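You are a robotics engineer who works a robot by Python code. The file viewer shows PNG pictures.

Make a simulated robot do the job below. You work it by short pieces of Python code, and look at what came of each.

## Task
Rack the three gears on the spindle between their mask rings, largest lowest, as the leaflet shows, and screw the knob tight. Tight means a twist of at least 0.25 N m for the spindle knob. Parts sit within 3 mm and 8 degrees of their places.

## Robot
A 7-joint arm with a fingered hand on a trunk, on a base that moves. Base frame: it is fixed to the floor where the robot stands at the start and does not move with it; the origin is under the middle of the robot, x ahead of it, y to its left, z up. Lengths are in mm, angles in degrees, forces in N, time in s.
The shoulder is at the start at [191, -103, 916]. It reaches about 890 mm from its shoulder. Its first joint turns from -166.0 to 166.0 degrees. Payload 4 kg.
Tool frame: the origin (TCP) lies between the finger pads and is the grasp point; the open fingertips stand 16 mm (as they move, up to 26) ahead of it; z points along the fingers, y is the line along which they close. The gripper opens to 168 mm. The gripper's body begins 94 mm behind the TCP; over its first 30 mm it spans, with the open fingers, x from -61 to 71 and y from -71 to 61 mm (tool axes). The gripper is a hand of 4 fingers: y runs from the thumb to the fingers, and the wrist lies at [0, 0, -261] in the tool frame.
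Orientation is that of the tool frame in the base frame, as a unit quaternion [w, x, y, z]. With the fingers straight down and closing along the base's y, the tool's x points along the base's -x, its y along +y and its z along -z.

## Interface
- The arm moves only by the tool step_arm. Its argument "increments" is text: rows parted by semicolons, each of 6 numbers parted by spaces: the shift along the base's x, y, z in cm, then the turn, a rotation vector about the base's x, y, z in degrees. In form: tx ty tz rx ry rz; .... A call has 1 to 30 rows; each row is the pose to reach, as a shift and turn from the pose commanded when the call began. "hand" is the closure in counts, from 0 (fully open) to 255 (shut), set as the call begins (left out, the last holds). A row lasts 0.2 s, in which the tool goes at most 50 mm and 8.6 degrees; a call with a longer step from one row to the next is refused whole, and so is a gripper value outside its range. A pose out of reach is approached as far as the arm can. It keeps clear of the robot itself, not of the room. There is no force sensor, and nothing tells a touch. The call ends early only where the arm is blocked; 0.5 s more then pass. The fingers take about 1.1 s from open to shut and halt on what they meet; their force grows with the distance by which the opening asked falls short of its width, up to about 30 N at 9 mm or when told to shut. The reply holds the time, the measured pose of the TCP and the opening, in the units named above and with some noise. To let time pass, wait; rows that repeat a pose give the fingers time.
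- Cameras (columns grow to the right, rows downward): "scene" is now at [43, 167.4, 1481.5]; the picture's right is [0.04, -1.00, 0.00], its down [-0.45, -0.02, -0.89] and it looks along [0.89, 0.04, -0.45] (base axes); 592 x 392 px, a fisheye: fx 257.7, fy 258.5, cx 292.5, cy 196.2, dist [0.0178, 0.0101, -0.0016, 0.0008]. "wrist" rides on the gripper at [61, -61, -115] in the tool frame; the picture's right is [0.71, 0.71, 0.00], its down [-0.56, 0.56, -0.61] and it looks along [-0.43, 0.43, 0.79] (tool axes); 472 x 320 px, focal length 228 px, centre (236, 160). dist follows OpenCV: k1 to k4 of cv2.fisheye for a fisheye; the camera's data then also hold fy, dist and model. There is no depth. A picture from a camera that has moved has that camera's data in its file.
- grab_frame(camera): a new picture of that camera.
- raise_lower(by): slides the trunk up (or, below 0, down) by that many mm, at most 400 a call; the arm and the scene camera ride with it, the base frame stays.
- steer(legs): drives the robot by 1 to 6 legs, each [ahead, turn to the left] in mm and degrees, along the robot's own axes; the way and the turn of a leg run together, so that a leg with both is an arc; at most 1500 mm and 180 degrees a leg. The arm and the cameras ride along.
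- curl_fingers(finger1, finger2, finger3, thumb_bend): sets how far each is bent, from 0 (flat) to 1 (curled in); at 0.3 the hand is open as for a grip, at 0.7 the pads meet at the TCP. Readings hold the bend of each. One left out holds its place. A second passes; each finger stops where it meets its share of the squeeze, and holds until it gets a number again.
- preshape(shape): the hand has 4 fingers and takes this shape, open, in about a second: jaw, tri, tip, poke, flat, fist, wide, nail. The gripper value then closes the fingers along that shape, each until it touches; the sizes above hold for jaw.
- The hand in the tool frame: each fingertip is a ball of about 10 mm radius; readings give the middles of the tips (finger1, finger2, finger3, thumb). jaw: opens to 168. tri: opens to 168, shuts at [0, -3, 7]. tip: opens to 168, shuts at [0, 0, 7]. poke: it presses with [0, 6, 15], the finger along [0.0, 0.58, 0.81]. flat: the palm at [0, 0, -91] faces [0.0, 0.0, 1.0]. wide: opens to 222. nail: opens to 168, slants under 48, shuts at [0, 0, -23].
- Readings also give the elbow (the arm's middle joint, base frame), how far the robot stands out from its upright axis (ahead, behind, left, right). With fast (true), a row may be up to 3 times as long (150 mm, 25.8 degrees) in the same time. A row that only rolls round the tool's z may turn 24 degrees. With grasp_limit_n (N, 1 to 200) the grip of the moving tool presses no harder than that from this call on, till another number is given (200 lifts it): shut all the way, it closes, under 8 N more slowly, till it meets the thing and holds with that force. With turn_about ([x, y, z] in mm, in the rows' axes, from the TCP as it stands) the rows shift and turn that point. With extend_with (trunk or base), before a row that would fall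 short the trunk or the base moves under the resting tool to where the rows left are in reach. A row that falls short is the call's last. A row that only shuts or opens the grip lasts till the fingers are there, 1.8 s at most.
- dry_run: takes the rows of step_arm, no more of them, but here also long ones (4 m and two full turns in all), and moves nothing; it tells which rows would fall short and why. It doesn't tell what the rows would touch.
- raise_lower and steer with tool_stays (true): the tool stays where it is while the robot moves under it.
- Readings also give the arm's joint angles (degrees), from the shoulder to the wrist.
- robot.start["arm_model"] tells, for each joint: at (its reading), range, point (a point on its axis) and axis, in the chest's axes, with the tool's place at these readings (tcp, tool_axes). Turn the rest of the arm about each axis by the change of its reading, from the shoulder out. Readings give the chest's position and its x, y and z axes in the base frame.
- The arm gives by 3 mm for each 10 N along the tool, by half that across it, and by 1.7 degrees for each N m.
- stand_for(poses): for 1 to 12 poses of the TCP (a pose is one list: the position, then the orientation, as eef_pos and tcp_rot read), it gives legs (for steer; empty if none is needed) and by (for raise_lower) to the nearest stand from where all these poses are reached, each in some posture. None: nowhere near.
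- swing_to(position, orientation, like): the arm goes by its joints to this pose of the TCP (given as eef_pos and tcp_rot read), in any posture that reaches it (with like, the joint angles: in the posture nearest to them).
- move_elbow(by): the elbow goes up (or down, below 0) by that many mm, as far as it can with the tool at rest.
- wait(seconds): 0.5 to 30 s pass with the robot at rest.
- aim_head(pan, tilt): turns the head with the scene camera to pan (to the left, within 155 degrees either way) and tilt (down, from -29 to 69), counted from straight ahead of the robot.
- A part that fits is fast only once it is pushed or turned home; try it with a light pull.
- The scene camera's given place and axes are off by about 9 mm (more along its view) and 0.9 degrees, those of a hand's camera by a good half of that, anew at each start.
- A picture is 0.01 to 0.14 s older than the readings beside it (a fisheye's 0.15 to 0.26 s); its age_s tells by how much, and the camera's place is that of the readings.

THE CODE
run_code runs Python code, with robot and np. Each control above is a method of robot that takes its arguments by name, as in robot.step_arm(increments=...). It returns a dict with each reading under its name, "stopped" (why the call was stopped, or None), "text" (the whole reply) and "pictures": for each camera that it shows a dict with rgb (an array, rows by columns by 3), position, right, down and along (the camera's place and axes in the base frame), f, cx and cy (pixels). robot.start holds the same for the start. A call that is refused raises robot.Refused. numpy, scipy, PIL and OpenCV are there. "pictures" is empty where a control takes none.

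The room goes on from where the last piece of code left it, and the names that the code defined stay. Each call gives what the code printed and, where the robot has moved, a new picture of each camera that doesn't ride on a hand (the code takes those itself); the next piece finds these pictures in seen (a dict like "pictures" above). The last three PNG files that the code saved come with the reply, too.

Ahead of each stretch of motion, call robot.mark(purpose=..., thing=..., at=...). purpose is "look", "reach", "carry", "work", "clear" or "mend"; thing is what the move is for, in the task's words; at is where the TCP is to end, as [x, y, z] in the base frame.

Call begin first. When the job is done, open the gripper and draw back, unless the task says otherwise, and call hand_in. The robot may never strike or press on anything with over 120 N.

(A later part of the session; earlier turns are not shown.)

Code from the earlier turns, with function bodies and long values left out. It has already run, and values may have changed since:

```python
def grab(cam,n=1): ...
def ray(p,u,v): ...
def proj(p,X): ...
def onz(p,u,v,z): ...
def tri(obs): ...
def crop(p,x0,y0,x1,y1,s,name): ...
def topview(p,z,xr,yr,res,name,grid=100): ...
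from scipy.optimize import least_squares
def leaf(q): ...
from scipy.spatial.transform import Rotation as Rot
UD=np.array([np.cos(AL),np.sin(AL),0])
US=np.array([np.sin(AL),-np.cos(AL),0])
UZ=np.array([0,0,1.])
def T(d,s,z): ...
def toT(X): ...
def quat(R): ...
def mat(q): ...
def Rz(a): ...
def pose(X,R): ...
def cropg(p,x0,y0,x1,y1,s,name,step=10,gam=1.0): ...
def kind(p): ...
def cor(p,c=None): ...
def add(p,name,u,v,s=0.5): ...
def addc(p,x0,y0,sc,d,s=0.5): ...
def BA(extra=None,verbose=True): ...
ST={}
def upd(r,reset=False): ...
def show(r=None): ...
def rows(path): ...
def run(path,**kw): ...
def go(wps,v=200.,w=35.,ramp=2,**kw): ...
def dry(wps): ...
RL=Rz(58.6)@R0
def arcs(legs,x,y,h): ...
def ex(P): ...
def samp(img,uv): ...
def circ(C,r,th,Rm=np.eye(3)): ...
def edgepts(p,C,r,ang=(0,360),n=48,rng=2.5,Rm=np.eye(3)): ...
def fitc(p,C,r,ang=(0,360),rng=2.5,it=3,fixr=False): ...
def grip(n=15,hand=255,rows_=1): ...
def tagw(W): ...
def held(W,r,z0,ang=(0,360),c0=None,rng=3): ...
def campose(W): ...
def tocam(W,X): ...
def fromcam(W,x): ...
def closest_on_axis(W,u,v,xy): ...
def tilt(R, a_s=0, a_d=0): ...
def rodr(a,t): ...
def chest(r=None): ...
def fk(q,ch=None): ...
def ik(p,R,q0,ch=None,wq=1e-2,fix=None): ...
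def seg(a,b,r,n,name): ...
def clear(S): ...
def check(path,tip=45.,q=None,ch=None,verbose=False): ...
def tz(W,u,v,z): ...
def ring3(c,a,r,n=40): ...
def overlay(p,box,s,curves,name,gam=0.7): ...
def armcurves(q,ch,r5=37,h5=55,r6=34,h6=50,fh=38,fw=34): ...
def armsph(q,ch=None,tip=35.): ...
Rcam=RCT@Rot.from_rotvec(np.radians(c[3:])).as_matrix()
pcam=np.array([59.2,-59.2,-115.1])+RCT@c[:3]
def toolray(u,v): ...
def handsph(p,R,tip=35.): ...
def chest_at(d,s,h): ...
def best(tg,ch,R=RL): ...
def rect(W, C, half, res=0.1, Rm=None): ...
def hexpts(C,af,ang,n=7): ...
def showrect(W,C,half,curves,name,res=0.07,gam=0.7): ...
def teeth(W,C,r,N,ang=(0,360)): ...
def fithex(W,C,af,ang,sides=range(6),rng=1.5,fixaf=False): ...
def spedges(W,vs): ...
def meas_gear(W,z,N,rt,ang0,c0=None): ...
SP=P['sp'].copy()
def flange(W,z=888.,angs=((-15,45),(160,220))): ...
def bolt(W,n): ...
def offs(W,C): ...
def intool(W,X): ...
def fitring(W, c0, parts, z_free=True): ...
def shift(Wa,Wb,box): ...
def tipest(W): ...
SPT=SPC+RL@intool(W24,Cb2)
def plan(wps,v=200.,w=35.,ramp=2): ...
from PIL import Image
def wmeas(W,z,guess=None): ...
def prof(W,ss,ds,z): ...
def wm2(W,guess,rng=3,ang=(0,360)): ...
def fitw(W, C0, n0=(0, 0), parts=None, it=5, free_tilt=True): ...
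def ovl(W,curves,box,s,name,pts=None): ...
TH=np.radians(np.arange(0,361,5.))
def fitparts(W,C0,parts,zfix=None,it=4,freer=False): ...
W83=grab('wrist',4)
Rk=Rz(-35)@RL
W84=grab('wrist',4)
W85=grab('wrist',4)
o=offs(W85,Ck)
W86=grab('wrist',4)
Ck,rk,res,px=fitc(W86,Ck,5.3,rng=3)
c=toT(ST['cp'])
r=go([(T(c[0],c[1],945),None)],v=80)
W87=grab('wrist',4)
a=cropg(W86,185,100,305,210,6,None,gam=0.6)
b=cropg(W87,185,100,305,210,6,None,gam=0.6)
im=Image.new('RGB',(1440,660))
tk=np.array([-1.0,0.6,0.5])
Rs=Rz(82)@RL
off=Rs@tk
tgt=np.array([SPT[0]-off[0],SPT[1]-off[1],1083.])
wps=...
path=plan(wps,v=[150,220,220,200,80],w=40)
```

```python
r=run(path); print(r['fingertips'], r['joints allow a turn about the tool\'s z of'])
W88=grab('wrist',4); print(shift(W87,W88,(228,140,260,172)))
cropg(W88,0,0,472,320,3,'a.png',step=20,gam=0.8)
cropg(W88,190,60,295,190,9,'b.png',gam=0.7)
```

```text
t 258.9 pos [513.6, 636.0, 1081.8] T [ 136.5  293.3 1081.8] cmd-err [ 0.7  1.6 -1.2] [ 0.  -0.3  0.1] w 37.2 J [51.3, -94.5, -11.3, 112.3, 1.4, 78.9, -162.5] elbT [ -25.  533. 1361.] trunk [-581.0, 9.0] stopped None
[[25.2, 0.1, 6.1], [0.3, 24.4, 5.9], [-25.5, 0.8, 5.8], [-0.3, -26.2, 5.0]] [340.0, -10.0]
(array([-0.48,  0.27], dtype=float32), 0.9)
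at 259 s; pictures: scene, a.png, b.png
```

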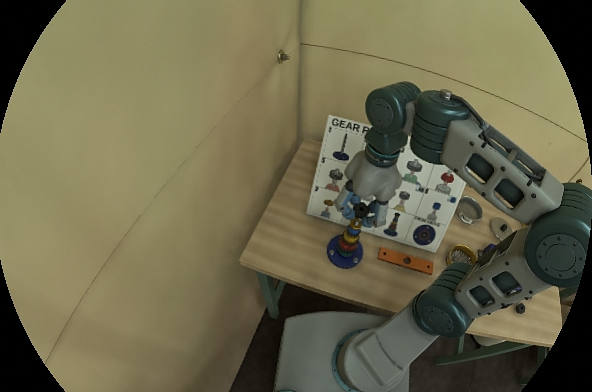

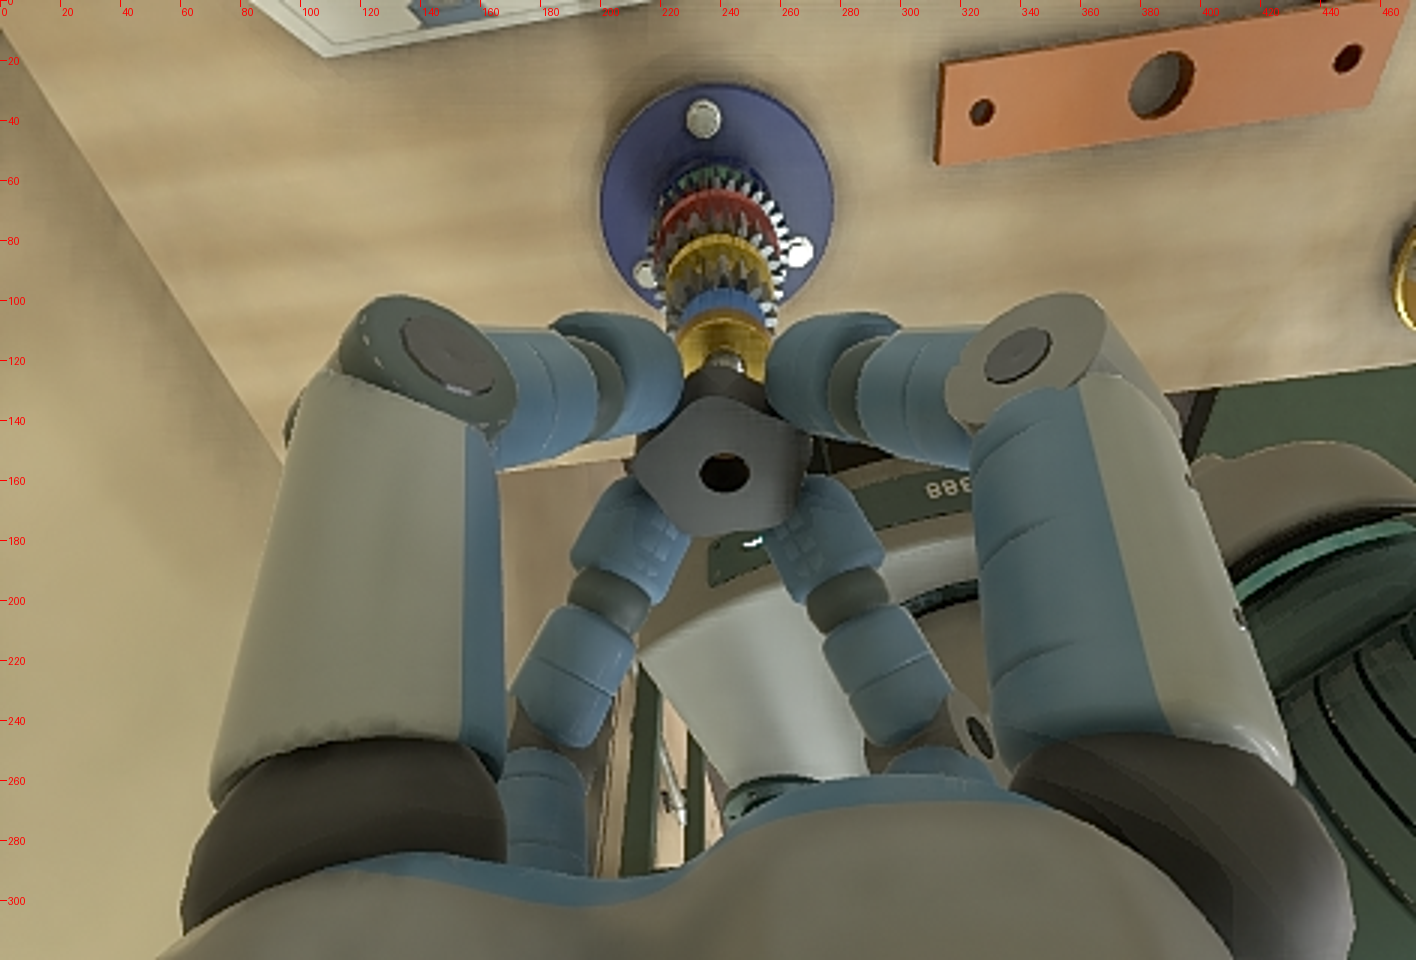

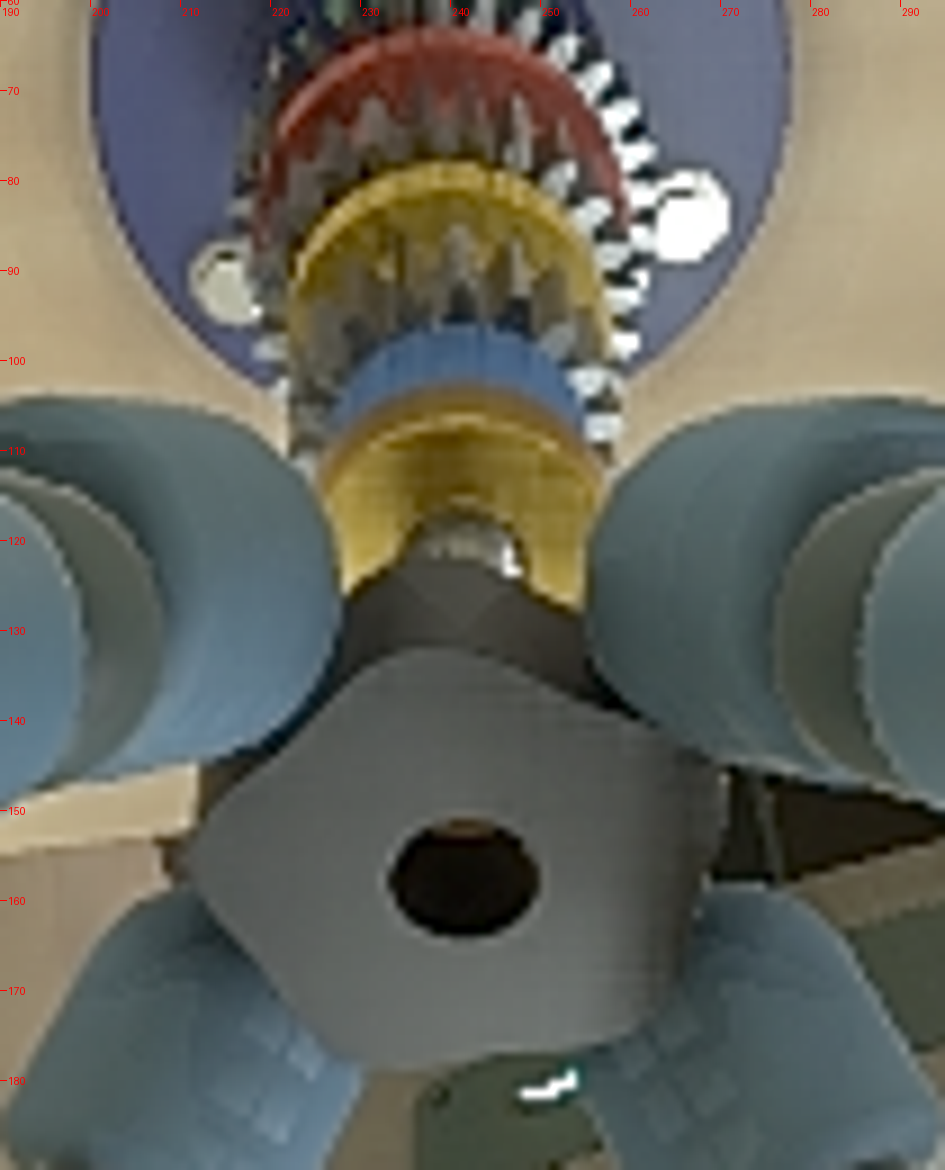

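```python
def camoff(W):
    pc,Rc=campose(W); return (toT(pc)-toT(ST['cp']+ST['cR']@pcam)).round(2),np.degrees(Rot.from_matrix(Rc@(ST['cR']@Rcam).T).as_rotvec()).round(2)
def knobpos(W,tk):
    pc,Rc=campose(W); C0=pc+Rc@(Rcam.T@(tk-pcam)); C,rk,res,px=fitc(W,C0,5.39,rng=2); return C,rk,px,intool(W,C)
print(camoff(W88))
Ck,rk,px,t_=knobpos(W88,tk); print('knob',toT(Ck).round(2),round(rk,2),px.round(2),t_.round(2))
for a in (0,90,180,270): print(a,proj(cor(W88),circ(T(134,295,1029),15,np.radians([a]),np.eye(3))).round())
print('flange',flange(W88,angs=((60,150),(225,310))),'b3',bolt(W88,'b3').round(1))
g=T(134.3,294.5,0)
Cb,_,res,e1=fitparts(W88,g+[0,0,1021],[(13.5,-16.5,(-35,50))],zfix=1021); print('blue',toT(Cb).round(2),res)
Cw_,_,res,e2=fitparts(W88,g+[0,0,1029],[(15.05,-7.4,(-45,60))],zfix=1029); print('washer bottom',toT(Cw_).round(2),res)
# reference picture: washer just seated, tip in view
Cb3,_,res,_=fitparts(W83,T(132,292,1021),[(13.5,-16.5,(105,215))],zfix=1021); print('ref blue',toT(Cb3).round(2),res)
Cw3,_,res,_=fitparts(W83,T(132,292,1029),[(15.05,-7.4,(105,215)),(15.05,0,(235,310)),(15.05,0,(20,80))],zfix=1029); print('ref washer',toT(Cw3).round(2),res)
print('ref tip',tz(W83,246.7,163.7,1042.2),'ref flange',flange(W83,angs=((60,110),(170,290))))
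ovl(W88,[(circ(Cb-[0,0,16.5],13.5,TH,np.eye(3)),'red'),(circ(Cw_,15.05,TH,np.eye(3)),'red'),(circ(Cw_,5.1,TH,np.eye(3)),'lime'),(circ(Cw_+[0,0,12],5.1,TH,np.eye(3)),'lime'),(circ(Ck,rk,TH,np.eye(3)),'red'),(circ(Ck-[0,0,20.3],rk,TH,np.eye(3)),'white')],(210,85,275,170),13,'b.png',np.concatenate([e1,e2]))
```

```text
(array([ 3.23, -0.95, -1.27]), array([-0.  , -0.28,  0.11]))
knob [ 138.23  293.28 1080.79] 5.47 [241.63 157.86] [-1.25  0.27  0.5 ]
0 [[245. 109.]]
90 [[226. 124.]]
180 [[241. 140.]]
270 [[260. 127.]]
flange (array([137.02, 293.11]), np.float64(52.05), np.float64(0.11)) b3 [177.5 293.2]
blue [ 136.89  294.09 1021.  ] 0.0763805444898562
washer bottom [ 133.41  293.44 1029.  ] 0.12263374591783638
ref blue [ 132.04  291.82 1021.  ] 0.2003182446628493
ref washer [ 133.38  292.17 1029.  ] 0.17396338981277637
ref tip [ 132.5  291.7 1042.2] ref flange (array([131.93, 292.37]), np.float64(51.83), np.float64(0.19))
at 259 s; pictures: b.png
```

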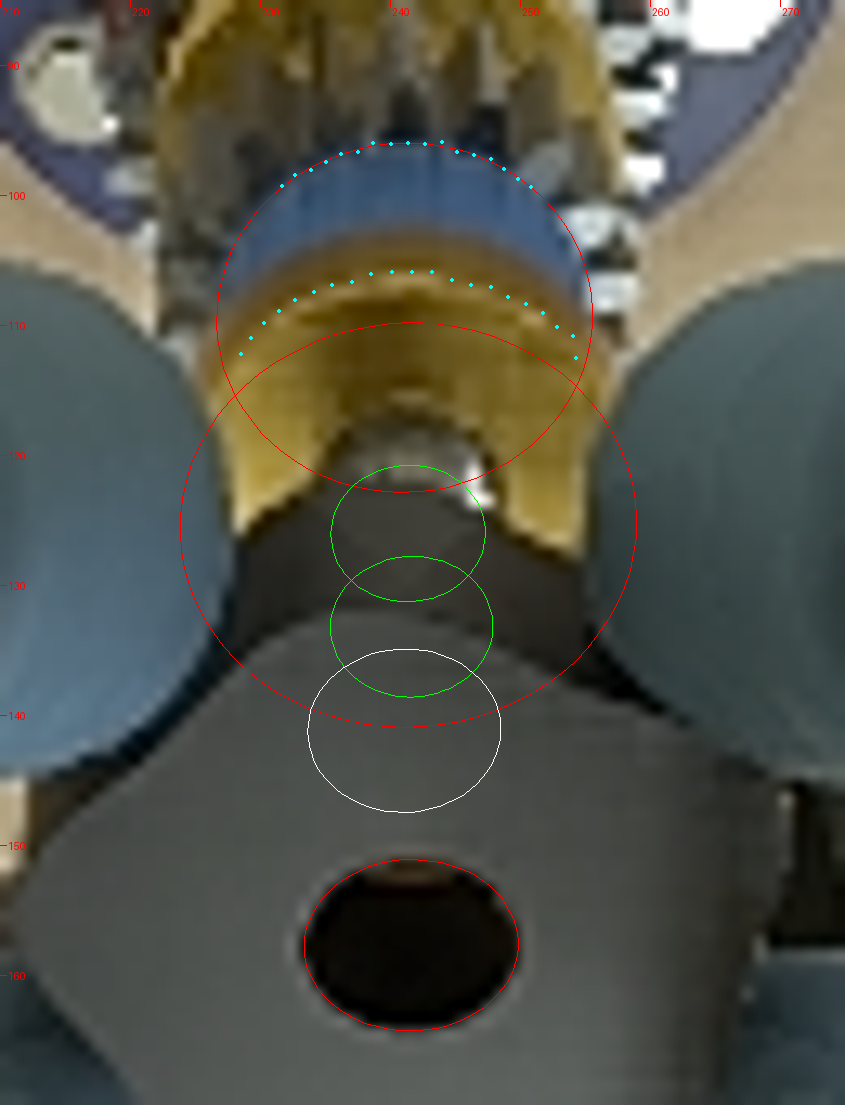

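```python
c=toT(ST['cp'])
r=go([(T(c[0]-1.9,c[1]+0.6,1066.5),None)],v=30); print(r['fingertips'])
W89=grab('wrist',4)
tk=np.array([-1.25,0.27,0.5])
def spmeas(W,angf=((60,150),(225,310)),a0=8):
    print('camoff',camoff(W))
    Ck,rk,px,t_=knobpos(W,tk); print('knob',toT(Ck).round(2),round(rk,2),px.round(2),t_.round(2))
    f=flange(W,angs=angf); print('flange',f)
    g=T(f[0][0]-0.4,f[0][1]+0.7,0)
    Cb,_,res,e1=fitparts(W,g+[0,0,1021],[(13.5,-16.5,(a0-40,a0+40))],zfix=1021); print('blue',toT(Cb).round(2),round(res,2))
    return Ck,Cb,e1
Ck,Cb,e1=spmeas(W89)
ovl(W89,[(circ(Cb-[0,0,16.5],13.5,TH,np.eye(3)),'red'),(circ(Cb+[0,0,8],15.05,TH,np.eye(3)),'red'),(circ(Cb+[0,0,20],5.1,TH,np.eye(3)),'lime'),(circ(Ck,rk,TH,np.eye(3)),'red'),(circ(Ck-[0,0,20.3],rk,TH,np.eye(3)),'white')],(210,85,275,170),13,'b.png',e1)
S16=grab('scene',6); cropg(S16,325,185,395,255,14,'c.png',gam=0.7)
```

```text
t 260.2 pos [513.0, 634.9, 1065.7] T [ 135.6  294.2 1065.7] cmd-err [ 1.8  1.6 -0.8] [ 0.  -0.3  0.1] w 37.2 J [51.6, -95.1, -11.1, 115.1, 1.0, 75.9, -161.7] elbT [ -25.  533. 1361.] trunk [-581.0, 9.0] stopped None
[[25.2, 0.1, 6.1], [0.3, 24.4, 5.9], [-25.5, 0.8, 5.8], [-0.3, -26.2, 5.0]]
camoff (array([ 1.06, -2.12,  0.23]), array([ 0.03, -0.24,  0.08]))
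knob [ 134.11  292.59 1065.84] 5.48 [241.64 157.84] [-1.24  0.27  0.5 ]
flange (array([135.29, 292.46]), np.float64(52.03), np.float64(0.11))
blue [ 135.17  293.48 1021.  ] 0.18
at 260 s; pictures: scene, b.png, c.png
```

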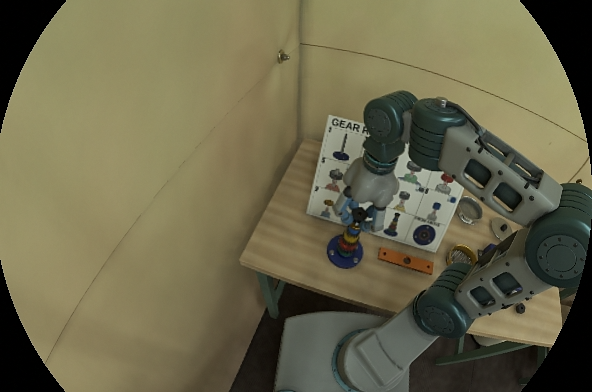

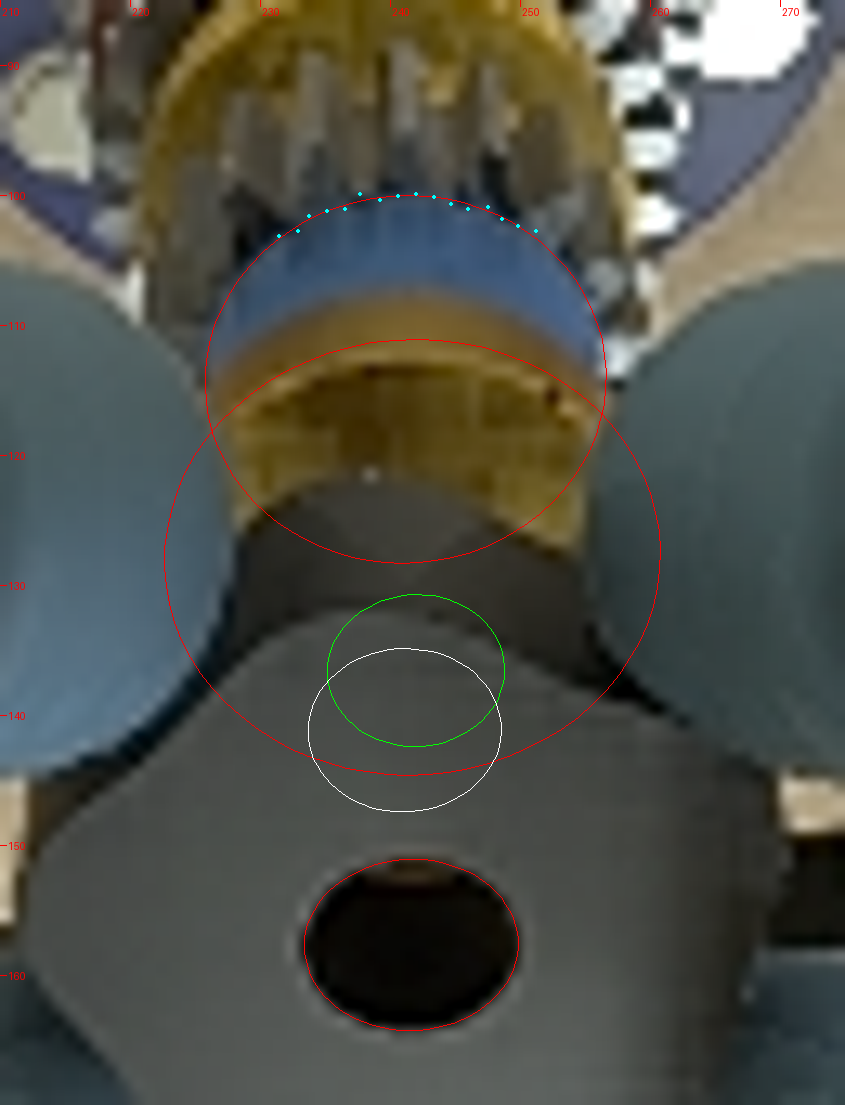

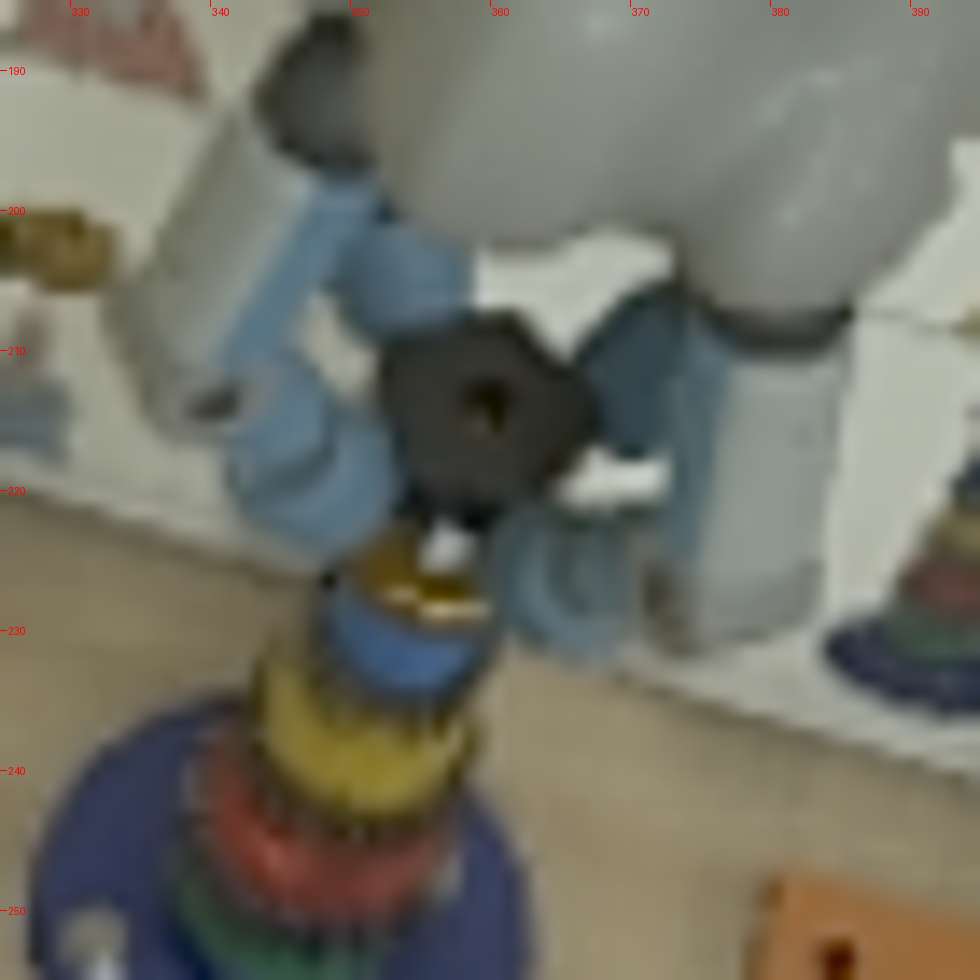

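```python
c=toT(ST['cp'])
r=go([(T(c[0]+0.4,c[1]+0.6,1065),None),(T(c[0]+0.4,c[1]+0.6,1060),None)],v=10); print(r['fingertips'])
W90=grab('wrist',4)
Ck,Cb,e1=spmeas(W90)
print('knob in hand',shift(W89,W90,(228,140,260,172)),'flange',shift(W89,W90,(195,25,285,70)),'washer',shift(W89,W90,(230,92,254,118)))
cropg(W90,190,60,295,190,9,'b.png',gam=0.7)
```

```text
t 261.5 pos [513.4, 632.8, 1062.2] T [ 135.5  296.4 1062.2] cmd-err [ 1.6 -0.   2.2] [ 0.1 -0.1  0.1] w 37.2 J [51.9, -95.0, -10.9, 116.1, 0.7, 74.8, -161.8] elbT [ -25.  533. 1361.] trunk [-582.0, 8.0] stopped None
[[25.2, 0.1, 6.1], [0.3, 24.4, 5.9], [-25.5, 0.8, 5.8], [-0.3, -26.2, 5.0]]
camoff (array([ 2.31, -2.74,  1.42]), array([-0.05, -0.18,  0.1 ]))
knob [ 135.47  292.68 1060.64] 5.5 [241.59 158.  ] [-1.35  0.34  0.5 ]
flange (array([134.47, 294.87]), np.float64(48.84), np.float64(0.38))
blue [ 136.34  292.46 1021.  ] 0.1
knob in hand (array([-0.04,  0.11], dtype=float32), 0.997) flange (array([-0.53,  0.99], dtype=float32), 0.981) washer (array([-1.4 ,  2.95], dtype=float32), 0.731)
at 262 s; pictures: scene, b.png
```

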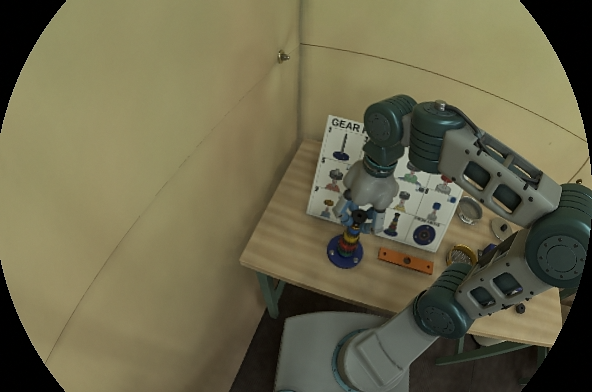

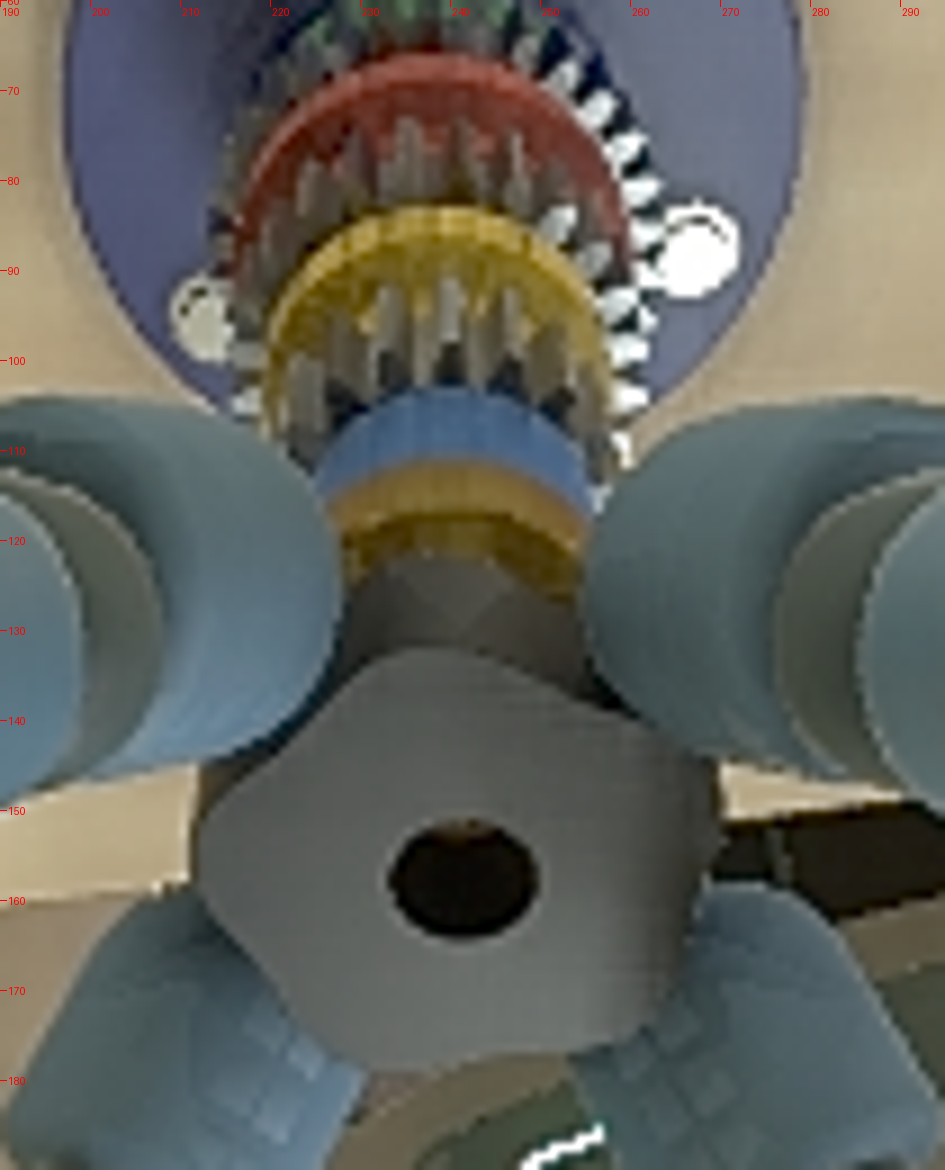

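```python
def rollpath(deg,e=(0,0,0),dz=0.,step=22.,ramp=2):
    # deg>0: clockwise seen from above, about the vertical line through tool point e
    n=int(np.ceil(abs(deg)/step))+ramp-1 if ramp else int(np.ceil(abs(deg)/step))
    w=np.ones(n)
    for i in range(ramp-1 if ramp else 0): w[i]=w[-1-i]=(i+1)/ramp
    u=np.cumsum(w)/w.sum(); ax=ST['cp']+ST['cR']@np.array(e,float); out=[]
    for k in u:
        R=Rz(-deg*k)@ST['cR']; out.append((ax-R@np.array(e,float)+[0,0,dz*k],R))
    return out
ek=np.array([-1.05,0.,0.])
path=rollpath(324,ek,dz=-1.5); print(len(path)); print(rows(path))
print(robot.dry_run(increments=rows(path))['text'])
check(path,27)
```

```text
16
-0.014 -0.014 -0.005 0.000 0.000 -10.800; -0.048 -0.033 -0.015 0.000 0.000 -32.400; -0.087 -0.038 -0.025 0.000 0.000 -54.000; -0.126 -0.029 -0.035 0.000 0.000 -75.600; -0.157 -0.005 -0.045 -0.000 -0.000 -97.200; -0.179 0.028 -0.055 -0.000 -0.000 -118.800; -0.186 0.066 -0.065 -0.000 -0.000 -140.400; -0.179 0.105 -0.075 -0.000 -0.000 -162.000; -0.158 0.138 -0.085 0.000 0.000 176.400; -0.126 0.161 -0.095 0.000 0.000 154.800; -0.088 0.171 -0.105 0.000 0.000 133.200; -0.049 0.167 -0.115 0.000 0.000 111.600; -0.014 0.148 -0.125 0.000 0.000 90.000; 0.011 0.118 -0.135 0.000 0.000 68.400; 0.023 0.080 -0.145 0.000 0.000 46.800; 0.024 0.060 -0.150 0.000 0.000 36.000
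would fall short: row 9, 10, 11, 12, 13, 14, 15, 16 (row 9: joint 7 at its end (1 is at the shoulder); short by 1.0 mm and 165.0 degrees; another posture of the arm reaches the last pose; with extend_with the robot looks for a place from which the rows are in reach)
fingertips at the last pose, as now bent (base frame): [[538.0, 633.0, 1053.0], [511.0, 609.0, 1053.0], [488.0, 636.0, 1053.0], [514.0, 660.0, 1054.0]]
ikerr 0.0 q [  65. -106.   -3.  109.   -0.   74.  161.] {'lwall': (180, 'cam', 12), 'bwall': (356, 'cam', 0), 'table': (162, 'tip', 10), 'leaf': (112, 'finger', 14), 'post': (300, 'upper', 6), 'spindle': (10, 'tip', 1)}
at 262 s; pictures: scene
```

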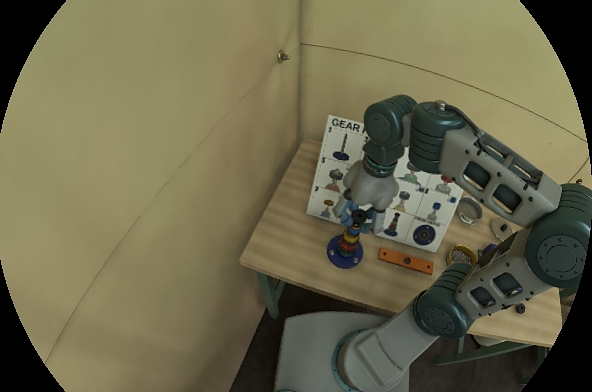

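```python
def rollrows(deg,e=(0,0,0),dz=0.,step=22.,ramp=2,sh=(0,0,0)):
    n=int(np.ceil(abs(deg)/step))+ramp-1; w=np.ones(n)
    for i in range(ramp-1): w[i]=w[-1-i]=(i+1)/ramp
    u=np.cumsum(w)/w.sum(); e=np.array(e,float); ax=ST['cp']+ST['cR']@e; txt=[]
    for k in u:
        R=Rz(-deg*k)@ST['cR']; p=ax-R@e+np.array([0,0,dz*k])+np.array(sh)*k
        txt.append('%.3f %.3f %.3f 0 0 %.2f'%(*((p-ST['cp'])/10),-deg*k))
    return '; '.join(txt),p,R
def roll(deg,e=(0,0,0),dz=0.,step=22.,ramp=2,sh=(0,0,0),**kw):
    txt,p,R=rollrows(deg,e,dz,step,ramp,sh); r=robot.step_arm(increments=txt,**kw)
    ST['cp'],ST['cR']=p,R; upd(r); show()
    if r['stopped']: print('!!',r['text'])
    print(r['fingertips']); return r
txt,_,_=rollrows(324,ek,dz=-1.5); d_=robot.dry_run(increments=txt)['text']; print(d_)
if d_.startswith('every row'):
    robot.mark(purpose='work',thing='spindle knob',at=[513,633,1050])
    r=roll(324,ek,dz=-1.5)
    W91=grab('wrist',4); print('knob in hand',shift(W90,W91,(228,140,260,172)),camoff(W91))
    cropg(W91,190,60,295,190,9,'b.png',gam=0.7); cropg(W91,0,0,472,320,2,'a.png',step=20,gam=0.8)
```

```text
every row is in reach
fingertips at the last pose, as now bent (base frame): [[538.0, 633.0, 1053.0], [511.0, 609.0, 1053.0], [488.0, 636.0, 1053.0], [514.0, 660.0, 1054.0]]
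t 265.3 pos [513.0, 634.2, 1058.2] T [ 135.4  294.9 1058.2] cmd-err [ 1.   0.8 -0.3] [ 0.1 -0.   0.2] w 37.2 J [59.9, -101.9, -5.9, 111.6, -0.2, 74.2, 162.0] elbT [ -25.  528. 1364.] trunk [-582.0, 8.0] stopped None
[[25.2, 0.1, 6.1], [0.3, 24.4, 5.9], [-25.5, 0.8, 5.8], [-0.4, -27.2, 6.2]]
knob in hand (array([-0.24, -0.06], dtype=float32), 0.975) (array([ 1.84, -2.1 ,  0.81]), array([0.09, 0.1 , 0.16]))
at 265 s; pictures: scene, b.png, a.png
```

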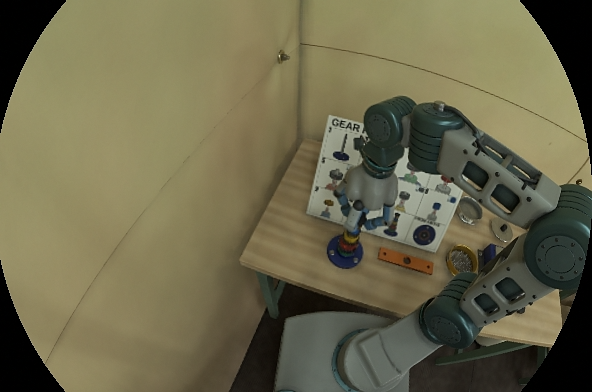

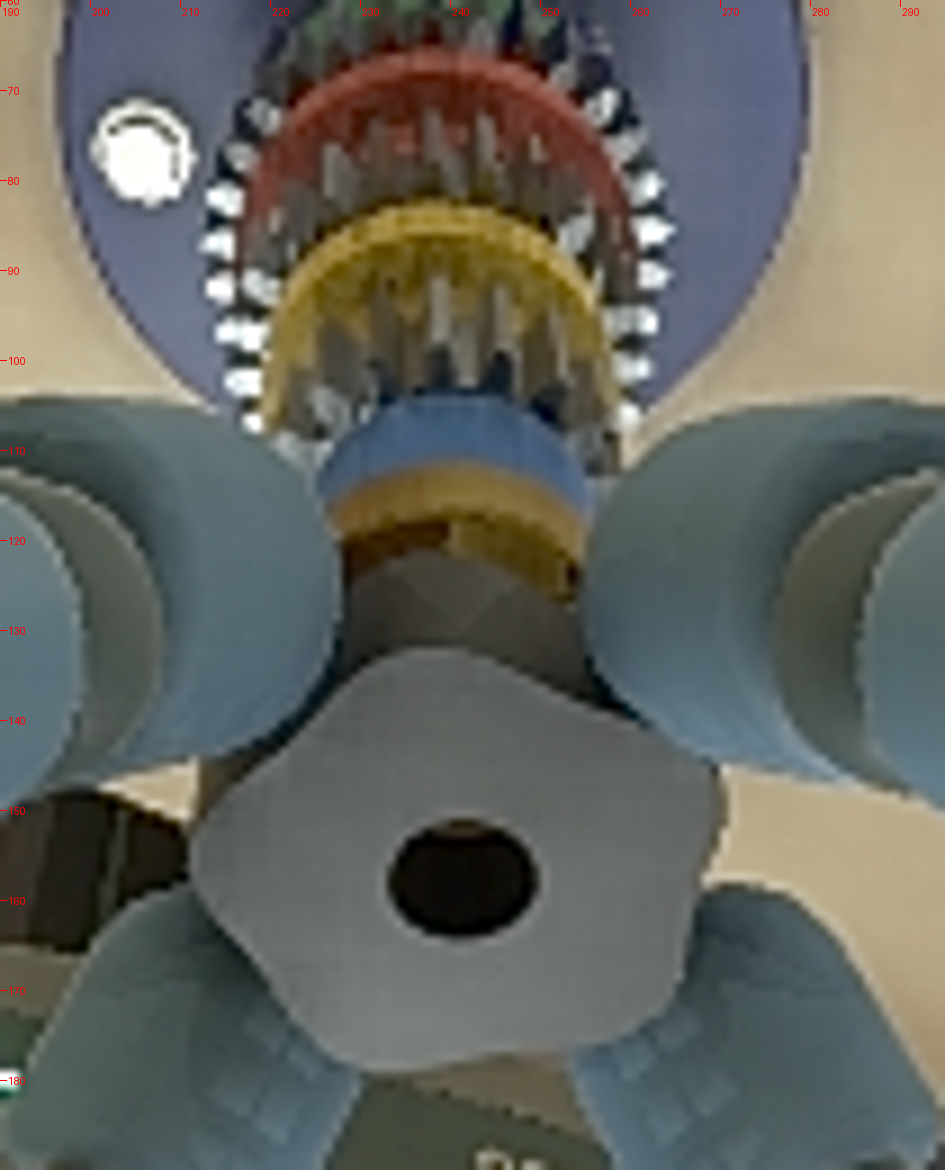

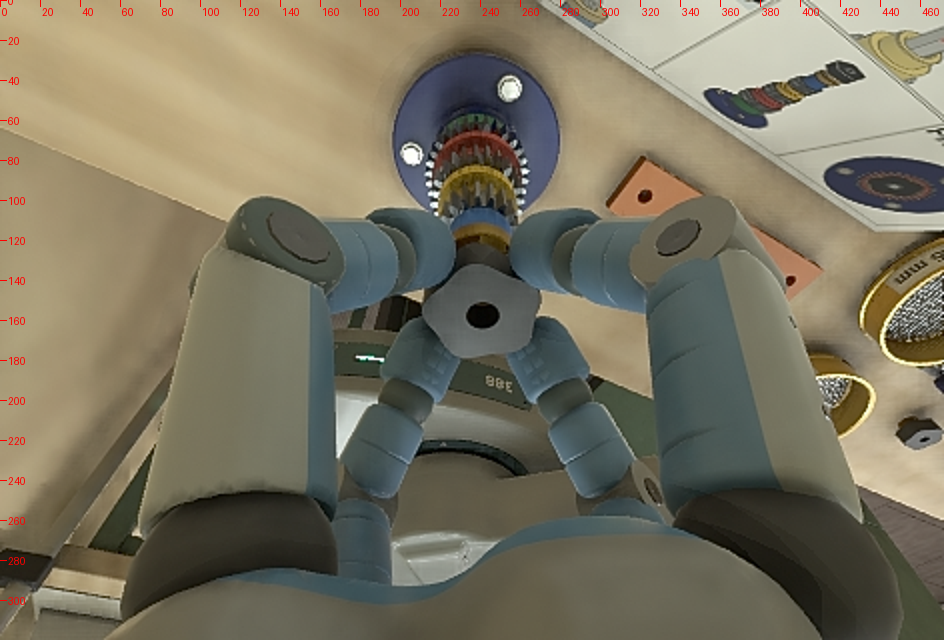

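```python
r=run([(ST['cp']+[0,0,2.5],ST['cR']),(ST['cp']+[0,0,4.5],ST['cR'])]); print(r['fingertips'])
W92=grab('wrist',4); print('knob in hand',shift(W91,W92,(228,140,260,172)),'rings',shift(W91,W92,(228,92,254,118)),'flange',shift(W91,W92,(195,25,285,70)),camoff(W92))
a=cropg(W91,205,75,280,185,8,None,gam=0.7); b=cropg(W92,205,75,280,185,8,None,gam=0.7)
im=Image.new('RGB',(1200,880)); im.paste(a,(0,0)); im.paste(b,(600,0)); im.save('b.png')
```

```text
t 266.0 pos [512.7, 635.6, 1063.1] T [ 135.5  293.5 1063.1] cmd-err [0.7 2.2 0.1] [ 0.1 -0.   0.2] w 37.2 J [59.5, -101.8, -6.1, 110.9, -0.2, 75.1, 162.2] elbT [ -30.  533. 1364.] trunk [-582.0, 8.0] stopped None
[[25.2, 0.1, 6.1], [0.3, 24.4, 5.9], [-25.5, 0.8, 5.8], [-0.4, -27.2, 6.2]]
knob in hand (array([-0.01, -0.  ], dtype=float32), 1.0) rings (array([ 1.25, -1.71], dtype=float32), 0.746) flange (array([ 0.65, -0.43], dtype=float32), 0.973) (array([ 2.11, -4.09,  0.91]), array([0.11, 0.03, 0.14]))
at 266 s; pictures: scene, b.png
```

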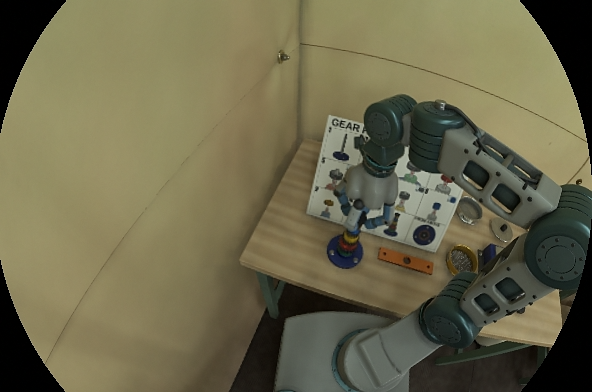

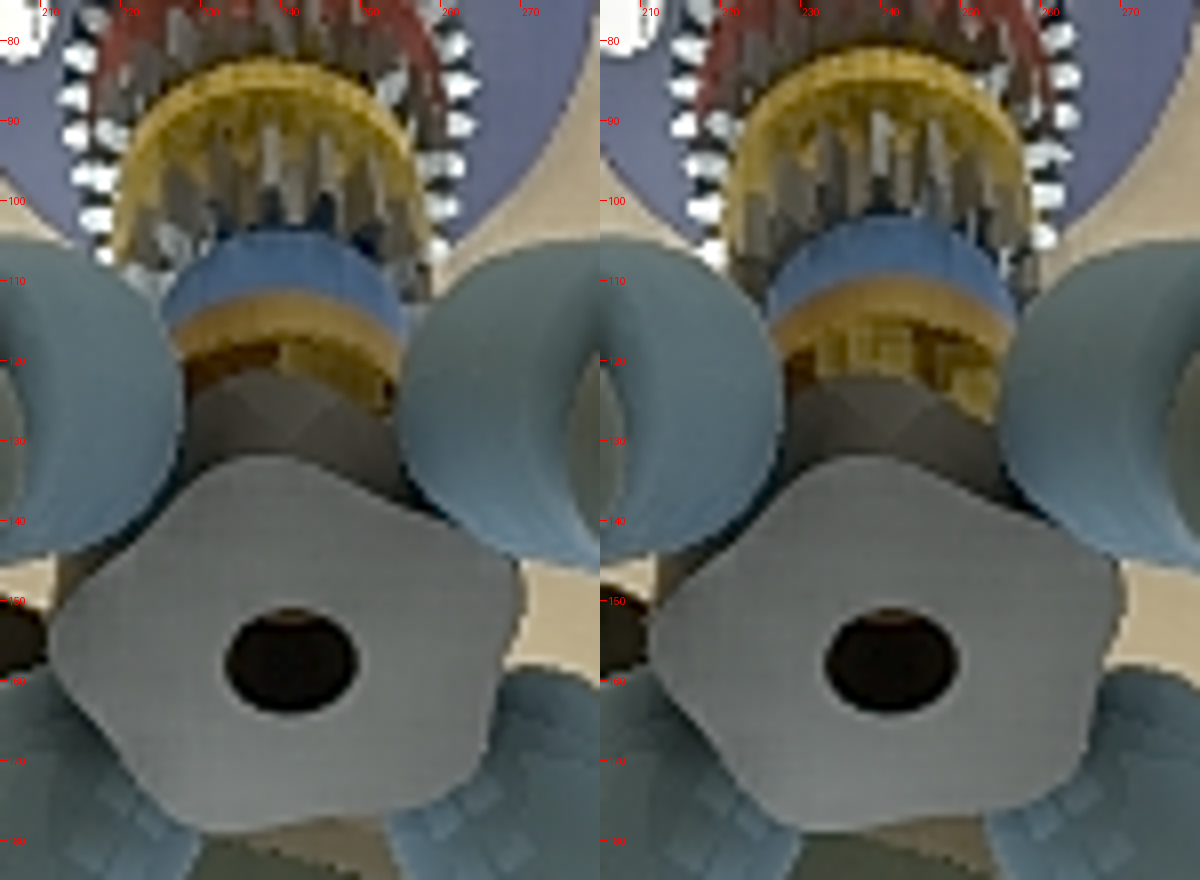

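```python
from scipy.ndimage import gaussian_filter, map_coordinates
def relmove(Wa,Wb,rot=True,show_=False,sig=1.0):
    # true camera motion from Wa to Wb (table axes), by aligning flange, bar and stack
    qa=cor(Wa); pa,Ra=campose(Wa); sp=T(135,293,0)
    f=flange(Wa,angs=ANG(Wa)); sp=T(f[0][0],f[0][1],0); X=[]
    for r_ in np.arange(30,58,1.0):
        X.append(circ(sp+[0,0,888],r_,np.radians(np.arange(0,360,1.5)),np.eye(3)))
    X=np.concatenate(X); cdir=(pa-sp)[:2]; cdir/=np.linalg.norm(cdir)
    rel=(X-sp)[:,:2]; X=X[(rel@cdir>22)|((np.abs(rel@[cdir[1],-cdir[0]])>36)&(rel@cdir>-15))]
    a0=np.degrees(np.arctan2(cdir[1],cdir[0])); th=np.radians(a0+np.arange(-38,38,2.)); Y=[]
    for z,r_ in [(z,13.5) for z in np.arange(1001,1019,1.)]+[(z,15) for z in np.arange(1019,1026,1.)]: Y.append(circ(sp+[0,0,z],r_,th,np.eye(3)))
    for z in np.arange(964,980,1.): Y.append(circ(sp+[0,0,z],20,th,np.eye(3)))
    X=np.concatenate([X]+Y)
    def im(W): a=W['rgbf']; return [gaussian_filter(np.log(a[...,k]+8),sig)-gaussian_filter(np.log(a[...,k]+8),5) for k in range(3)]
    A,B=im(Wa),im(Wb)
    def pj(p,R): Z=(X-p)@R; return np.stack([Z[:,1]/Z[:,2]*Wa['f']+Wa['cy']-0.5,Z[:,0]/Z[:,2]*Wa['f']+Wa['cx']-0.5])
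    ua=pj(pa,Ra); Ia=np.concatenate([map_coordinates(a,ua,order=1,mode='nearest') for a in A])
    def f_(x):
        R=Rot.from_rotvec(np.radians(x[3:])).as_matrix(); ub=pj(pa+x[0]*UD+x[1]*US+x[2]*UZ,R@Ra)
        return np.r_[np.concatenate([map_coordinates(b,ub,order=1,mode='nearest') for b in B])-Ia, x[3:]*[3,3,0.3] if rot else x[3:]*300]
    pb,Rb=campose(Wb); x0=np.r_[toT(pb)-toT(pa),0,0,0]; x0[:2]*=0
    s=least_squares(f_,x0,loss='soft_l1',f_scale=0.05,diff_step=None,x_scale=[1,1,1,.2,.2,.2]); return s.x.round(2)
def ANG(W):
    pa,_=campose(W); a=np.degrees(np.arctan2(pa[1]-SP[1],pa[0]-SP[0])); return ((a+50,a+115),(a-115,a-50))
for a,b,cm in (('W88','W89',-16.5),('W89','W90',-6.5),('W91','W92',4.5)):
    print(a,b,'commanded dz',cm,relmove(globals()[a],globals()[b]),relmove(globals()[a],globals()[b],rot=False))
for n in ('W88','W89','W90','W91','W92'):
    Wx=globals()[n]; f=flange(Wx,angs=ANG(Wx)); zc=campose(Wx)[0][2]; print(n,f,round(zc,2),'cam z by size',round(888+(zc-888)*52.03/f[1],2))
```

```text
W88 W89 commanded dz -16.5 [ -0.16   0.   -13.26  -0.07   0.37   0.04] [ -2.19  -0.08 -14.54   0.     0.    -0.  ]
W89 W90 commanded dz -6.5 [-0.    0.1  -5.94 -0.13 -0.01  0.26] [-0.02  1.02 -5.59 -0.    0.    0.  ]
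W91 W92 commanded dz 4.5 [-0.19 -0.03  3.38  0.1   0.06 -0.27] [-0.58 -0.8   3.14  0.    0.   -0.  ]
W88 (array([136.88, 293.13]), np.float64(52.09), np.float64(0.1)) 1202.33 cam z by size 1201.96
W89 (array([135.21, 292.43]), np.float64(52.01), np.float64(0.15)) 1187.32 cam z by size 1187.44
W90 (array([135.75, 291.98]), np.float64(51.91), np.float64(0.28)) 1182.01 cam z by size 1182.69
W91 (array([135.49, 292.03]), np.float64(51.33), np.float64(0.12)) 1179.9 cam z by size 1183.88
W92 (array([137.99, 292.74]), np.float64(49.21), np.float64(0.36)) 1184.51 cam z by size 1201.5
at 266 s; pictures: none, as the robot has not moved
```

```python
r=roll(-324,ek,dz=-4.5,step=23.5)
W93=grab('wrist',4); print('vs W90',relmove(W90,W93,rot=False),'knob in hand',shift(W90,W93,(228,140,260,172)))
r=go([(ST['cp']+[0,0,-3.5],None)],v=10); print(r['fingertips'])
W94=grab('wrist',4); print('vs W93',relmove(W93,W94,rot=False),'knob in hand',shift(W93,W94,(228,140,260,172)),'rings',shift(W93,W94,(228,92,254,118)))
a=cropg(W93,205,75,280,185,8,None,gam=0.7); b=cropg(W94,205,75,280,185,8,None,gam=0.7)
im=Image.new('RGB',(1200,880)); im.paste(a,(0,0)); im.paste(b,(600,0)); im.save('b.png'); print(toT(ST['cp']))
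```

```text
t 269.5 pos [512.5, 634.6, 1059.5] T [ 135.1  294.4 1059.5] cmd-err [0.7 1.8 1. ] [ 0.   0.1 -0. ] w 37.2 J [45.7, -88.4, -14.7, 120.1, -0.5, 74.6, -160.9] elbT [ -25.  532. 1363.] trunk [-582.0, 8.0] stopped None
[[25.2, 0.1, 6.1], [0.3, 24.4, 5.9], [-25.5, 0.8, 5.8], [-0.4, -27.2, 6.2]]
vs W90 [-0.62 -0.64 -2.65  0.    0.08 -0.  ] knob in hand (array([-0.02, -0.12], dtype=float32), 0.998)
t 270.4 pos [511.5, 633.1, 1055.6] T [ 133.7  295.6 1055.6] cmd-err [-0.3  0.3  0.6] [ 0.   0.1 -0.2] w 37.2 J [45.7, -88.6, -14.7, 120.6, -0.4, 74.0, -160.5] elbT [ -25.  532. 1363.] trunk [-582.0, 8.0] stopped None
[[25.2, 0.1, 6.1], [0.3, 24.4, 5.9], [-25.5, 0.8, 5.8], [-0.4, -27.2, 6.2]]
vs W93 [-0.14  0.01 -1.72  0.    0.   -0.  ] knob in hand (array([0.02, 0.01], dtype=float32), 1.0) rings (array([-0.03,  0.72], dtype=float32), 0.873)
[ 133.9158171   295.94974278 1055.        ]
at 270 s; pictures: scene, b.png
```

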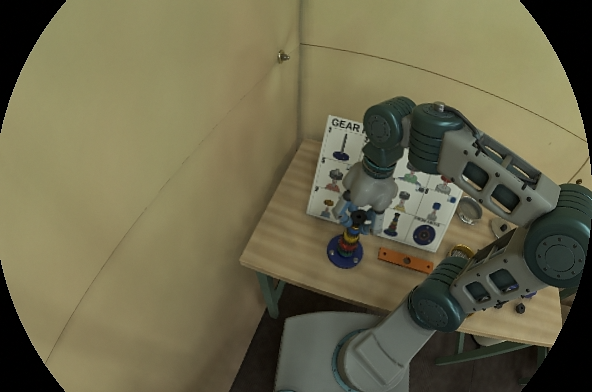

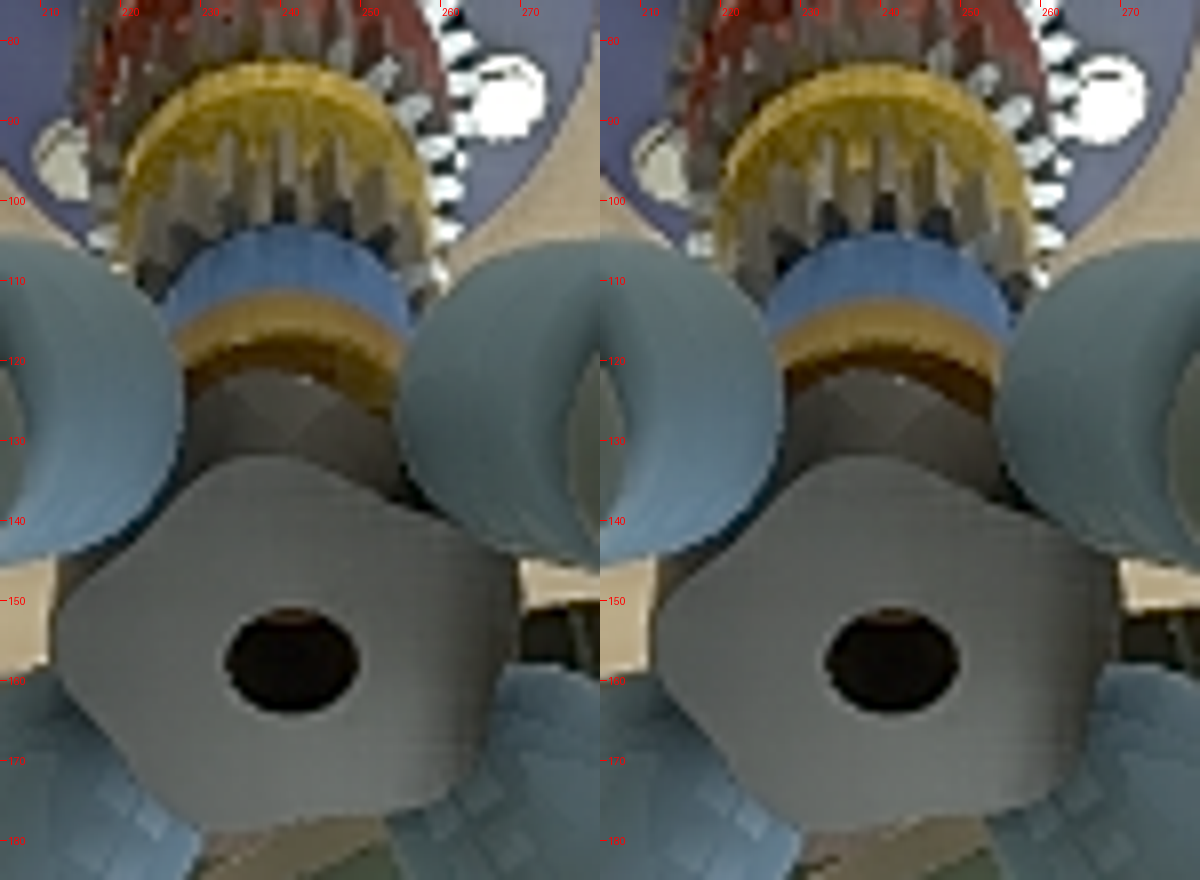

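```python
r=go([(ST['cp']+[0,0,-2.5],None)],v=10); print(r['fingertips'])
W95=grab('wrist',4); print('vs W94',relmove(W94,W95,rot=False),'knob in hand',shift(W94,W95,(228,140,260,172)),'rings',shift(W94,W95,(228,92,254,118)),camoff(W95))
a=cropg(W94,205,75,280,185,8,None,gam=0.7); b=cropg(W95,205,75,280,185,8,None,gam=0.7)
im=Image.new('RGB',(1200,880)); im.paste(a,(0,0)); im.paste(b,(600,0)); im.save('b.png'); print(toT(ST['cp']))
```

```text
t 271.3 pos [511.5, 633.1, 1055.5] T [ 133.7  295.6 1055.5] cmd-err [-0.3  0.3  3. ] [ 0.   0.1 -0.2] w 37.2 J [45.7, -88.5, -14.6, 120.7, -0.4, 73.9, -160.6] elbT [ -27.  531. 1360.] trunk [-582.0, 8.0] stopped None
[[25.2, 0.1, 6.1], [0.3, 24.4, 5.9], [-25.5, 0.8, 5.8], [-0.4, -27.2, 6.2]]
vs W94 [-0.06 -0.02 -0.4   0.    0.   -0.  ] knob in hand (array([0.06, 0.28], dtype=float32), 0.985) rings (array([0.02, 0.15], dtype=float32), 0.988) (array([ 2.19, -1.99,  3.39]), array([ 0.16,  0.17, -0.21]))
[ 133.9158171   295.94974278 1052.5       ]
at 271 s; pictures: scene, b.png
```

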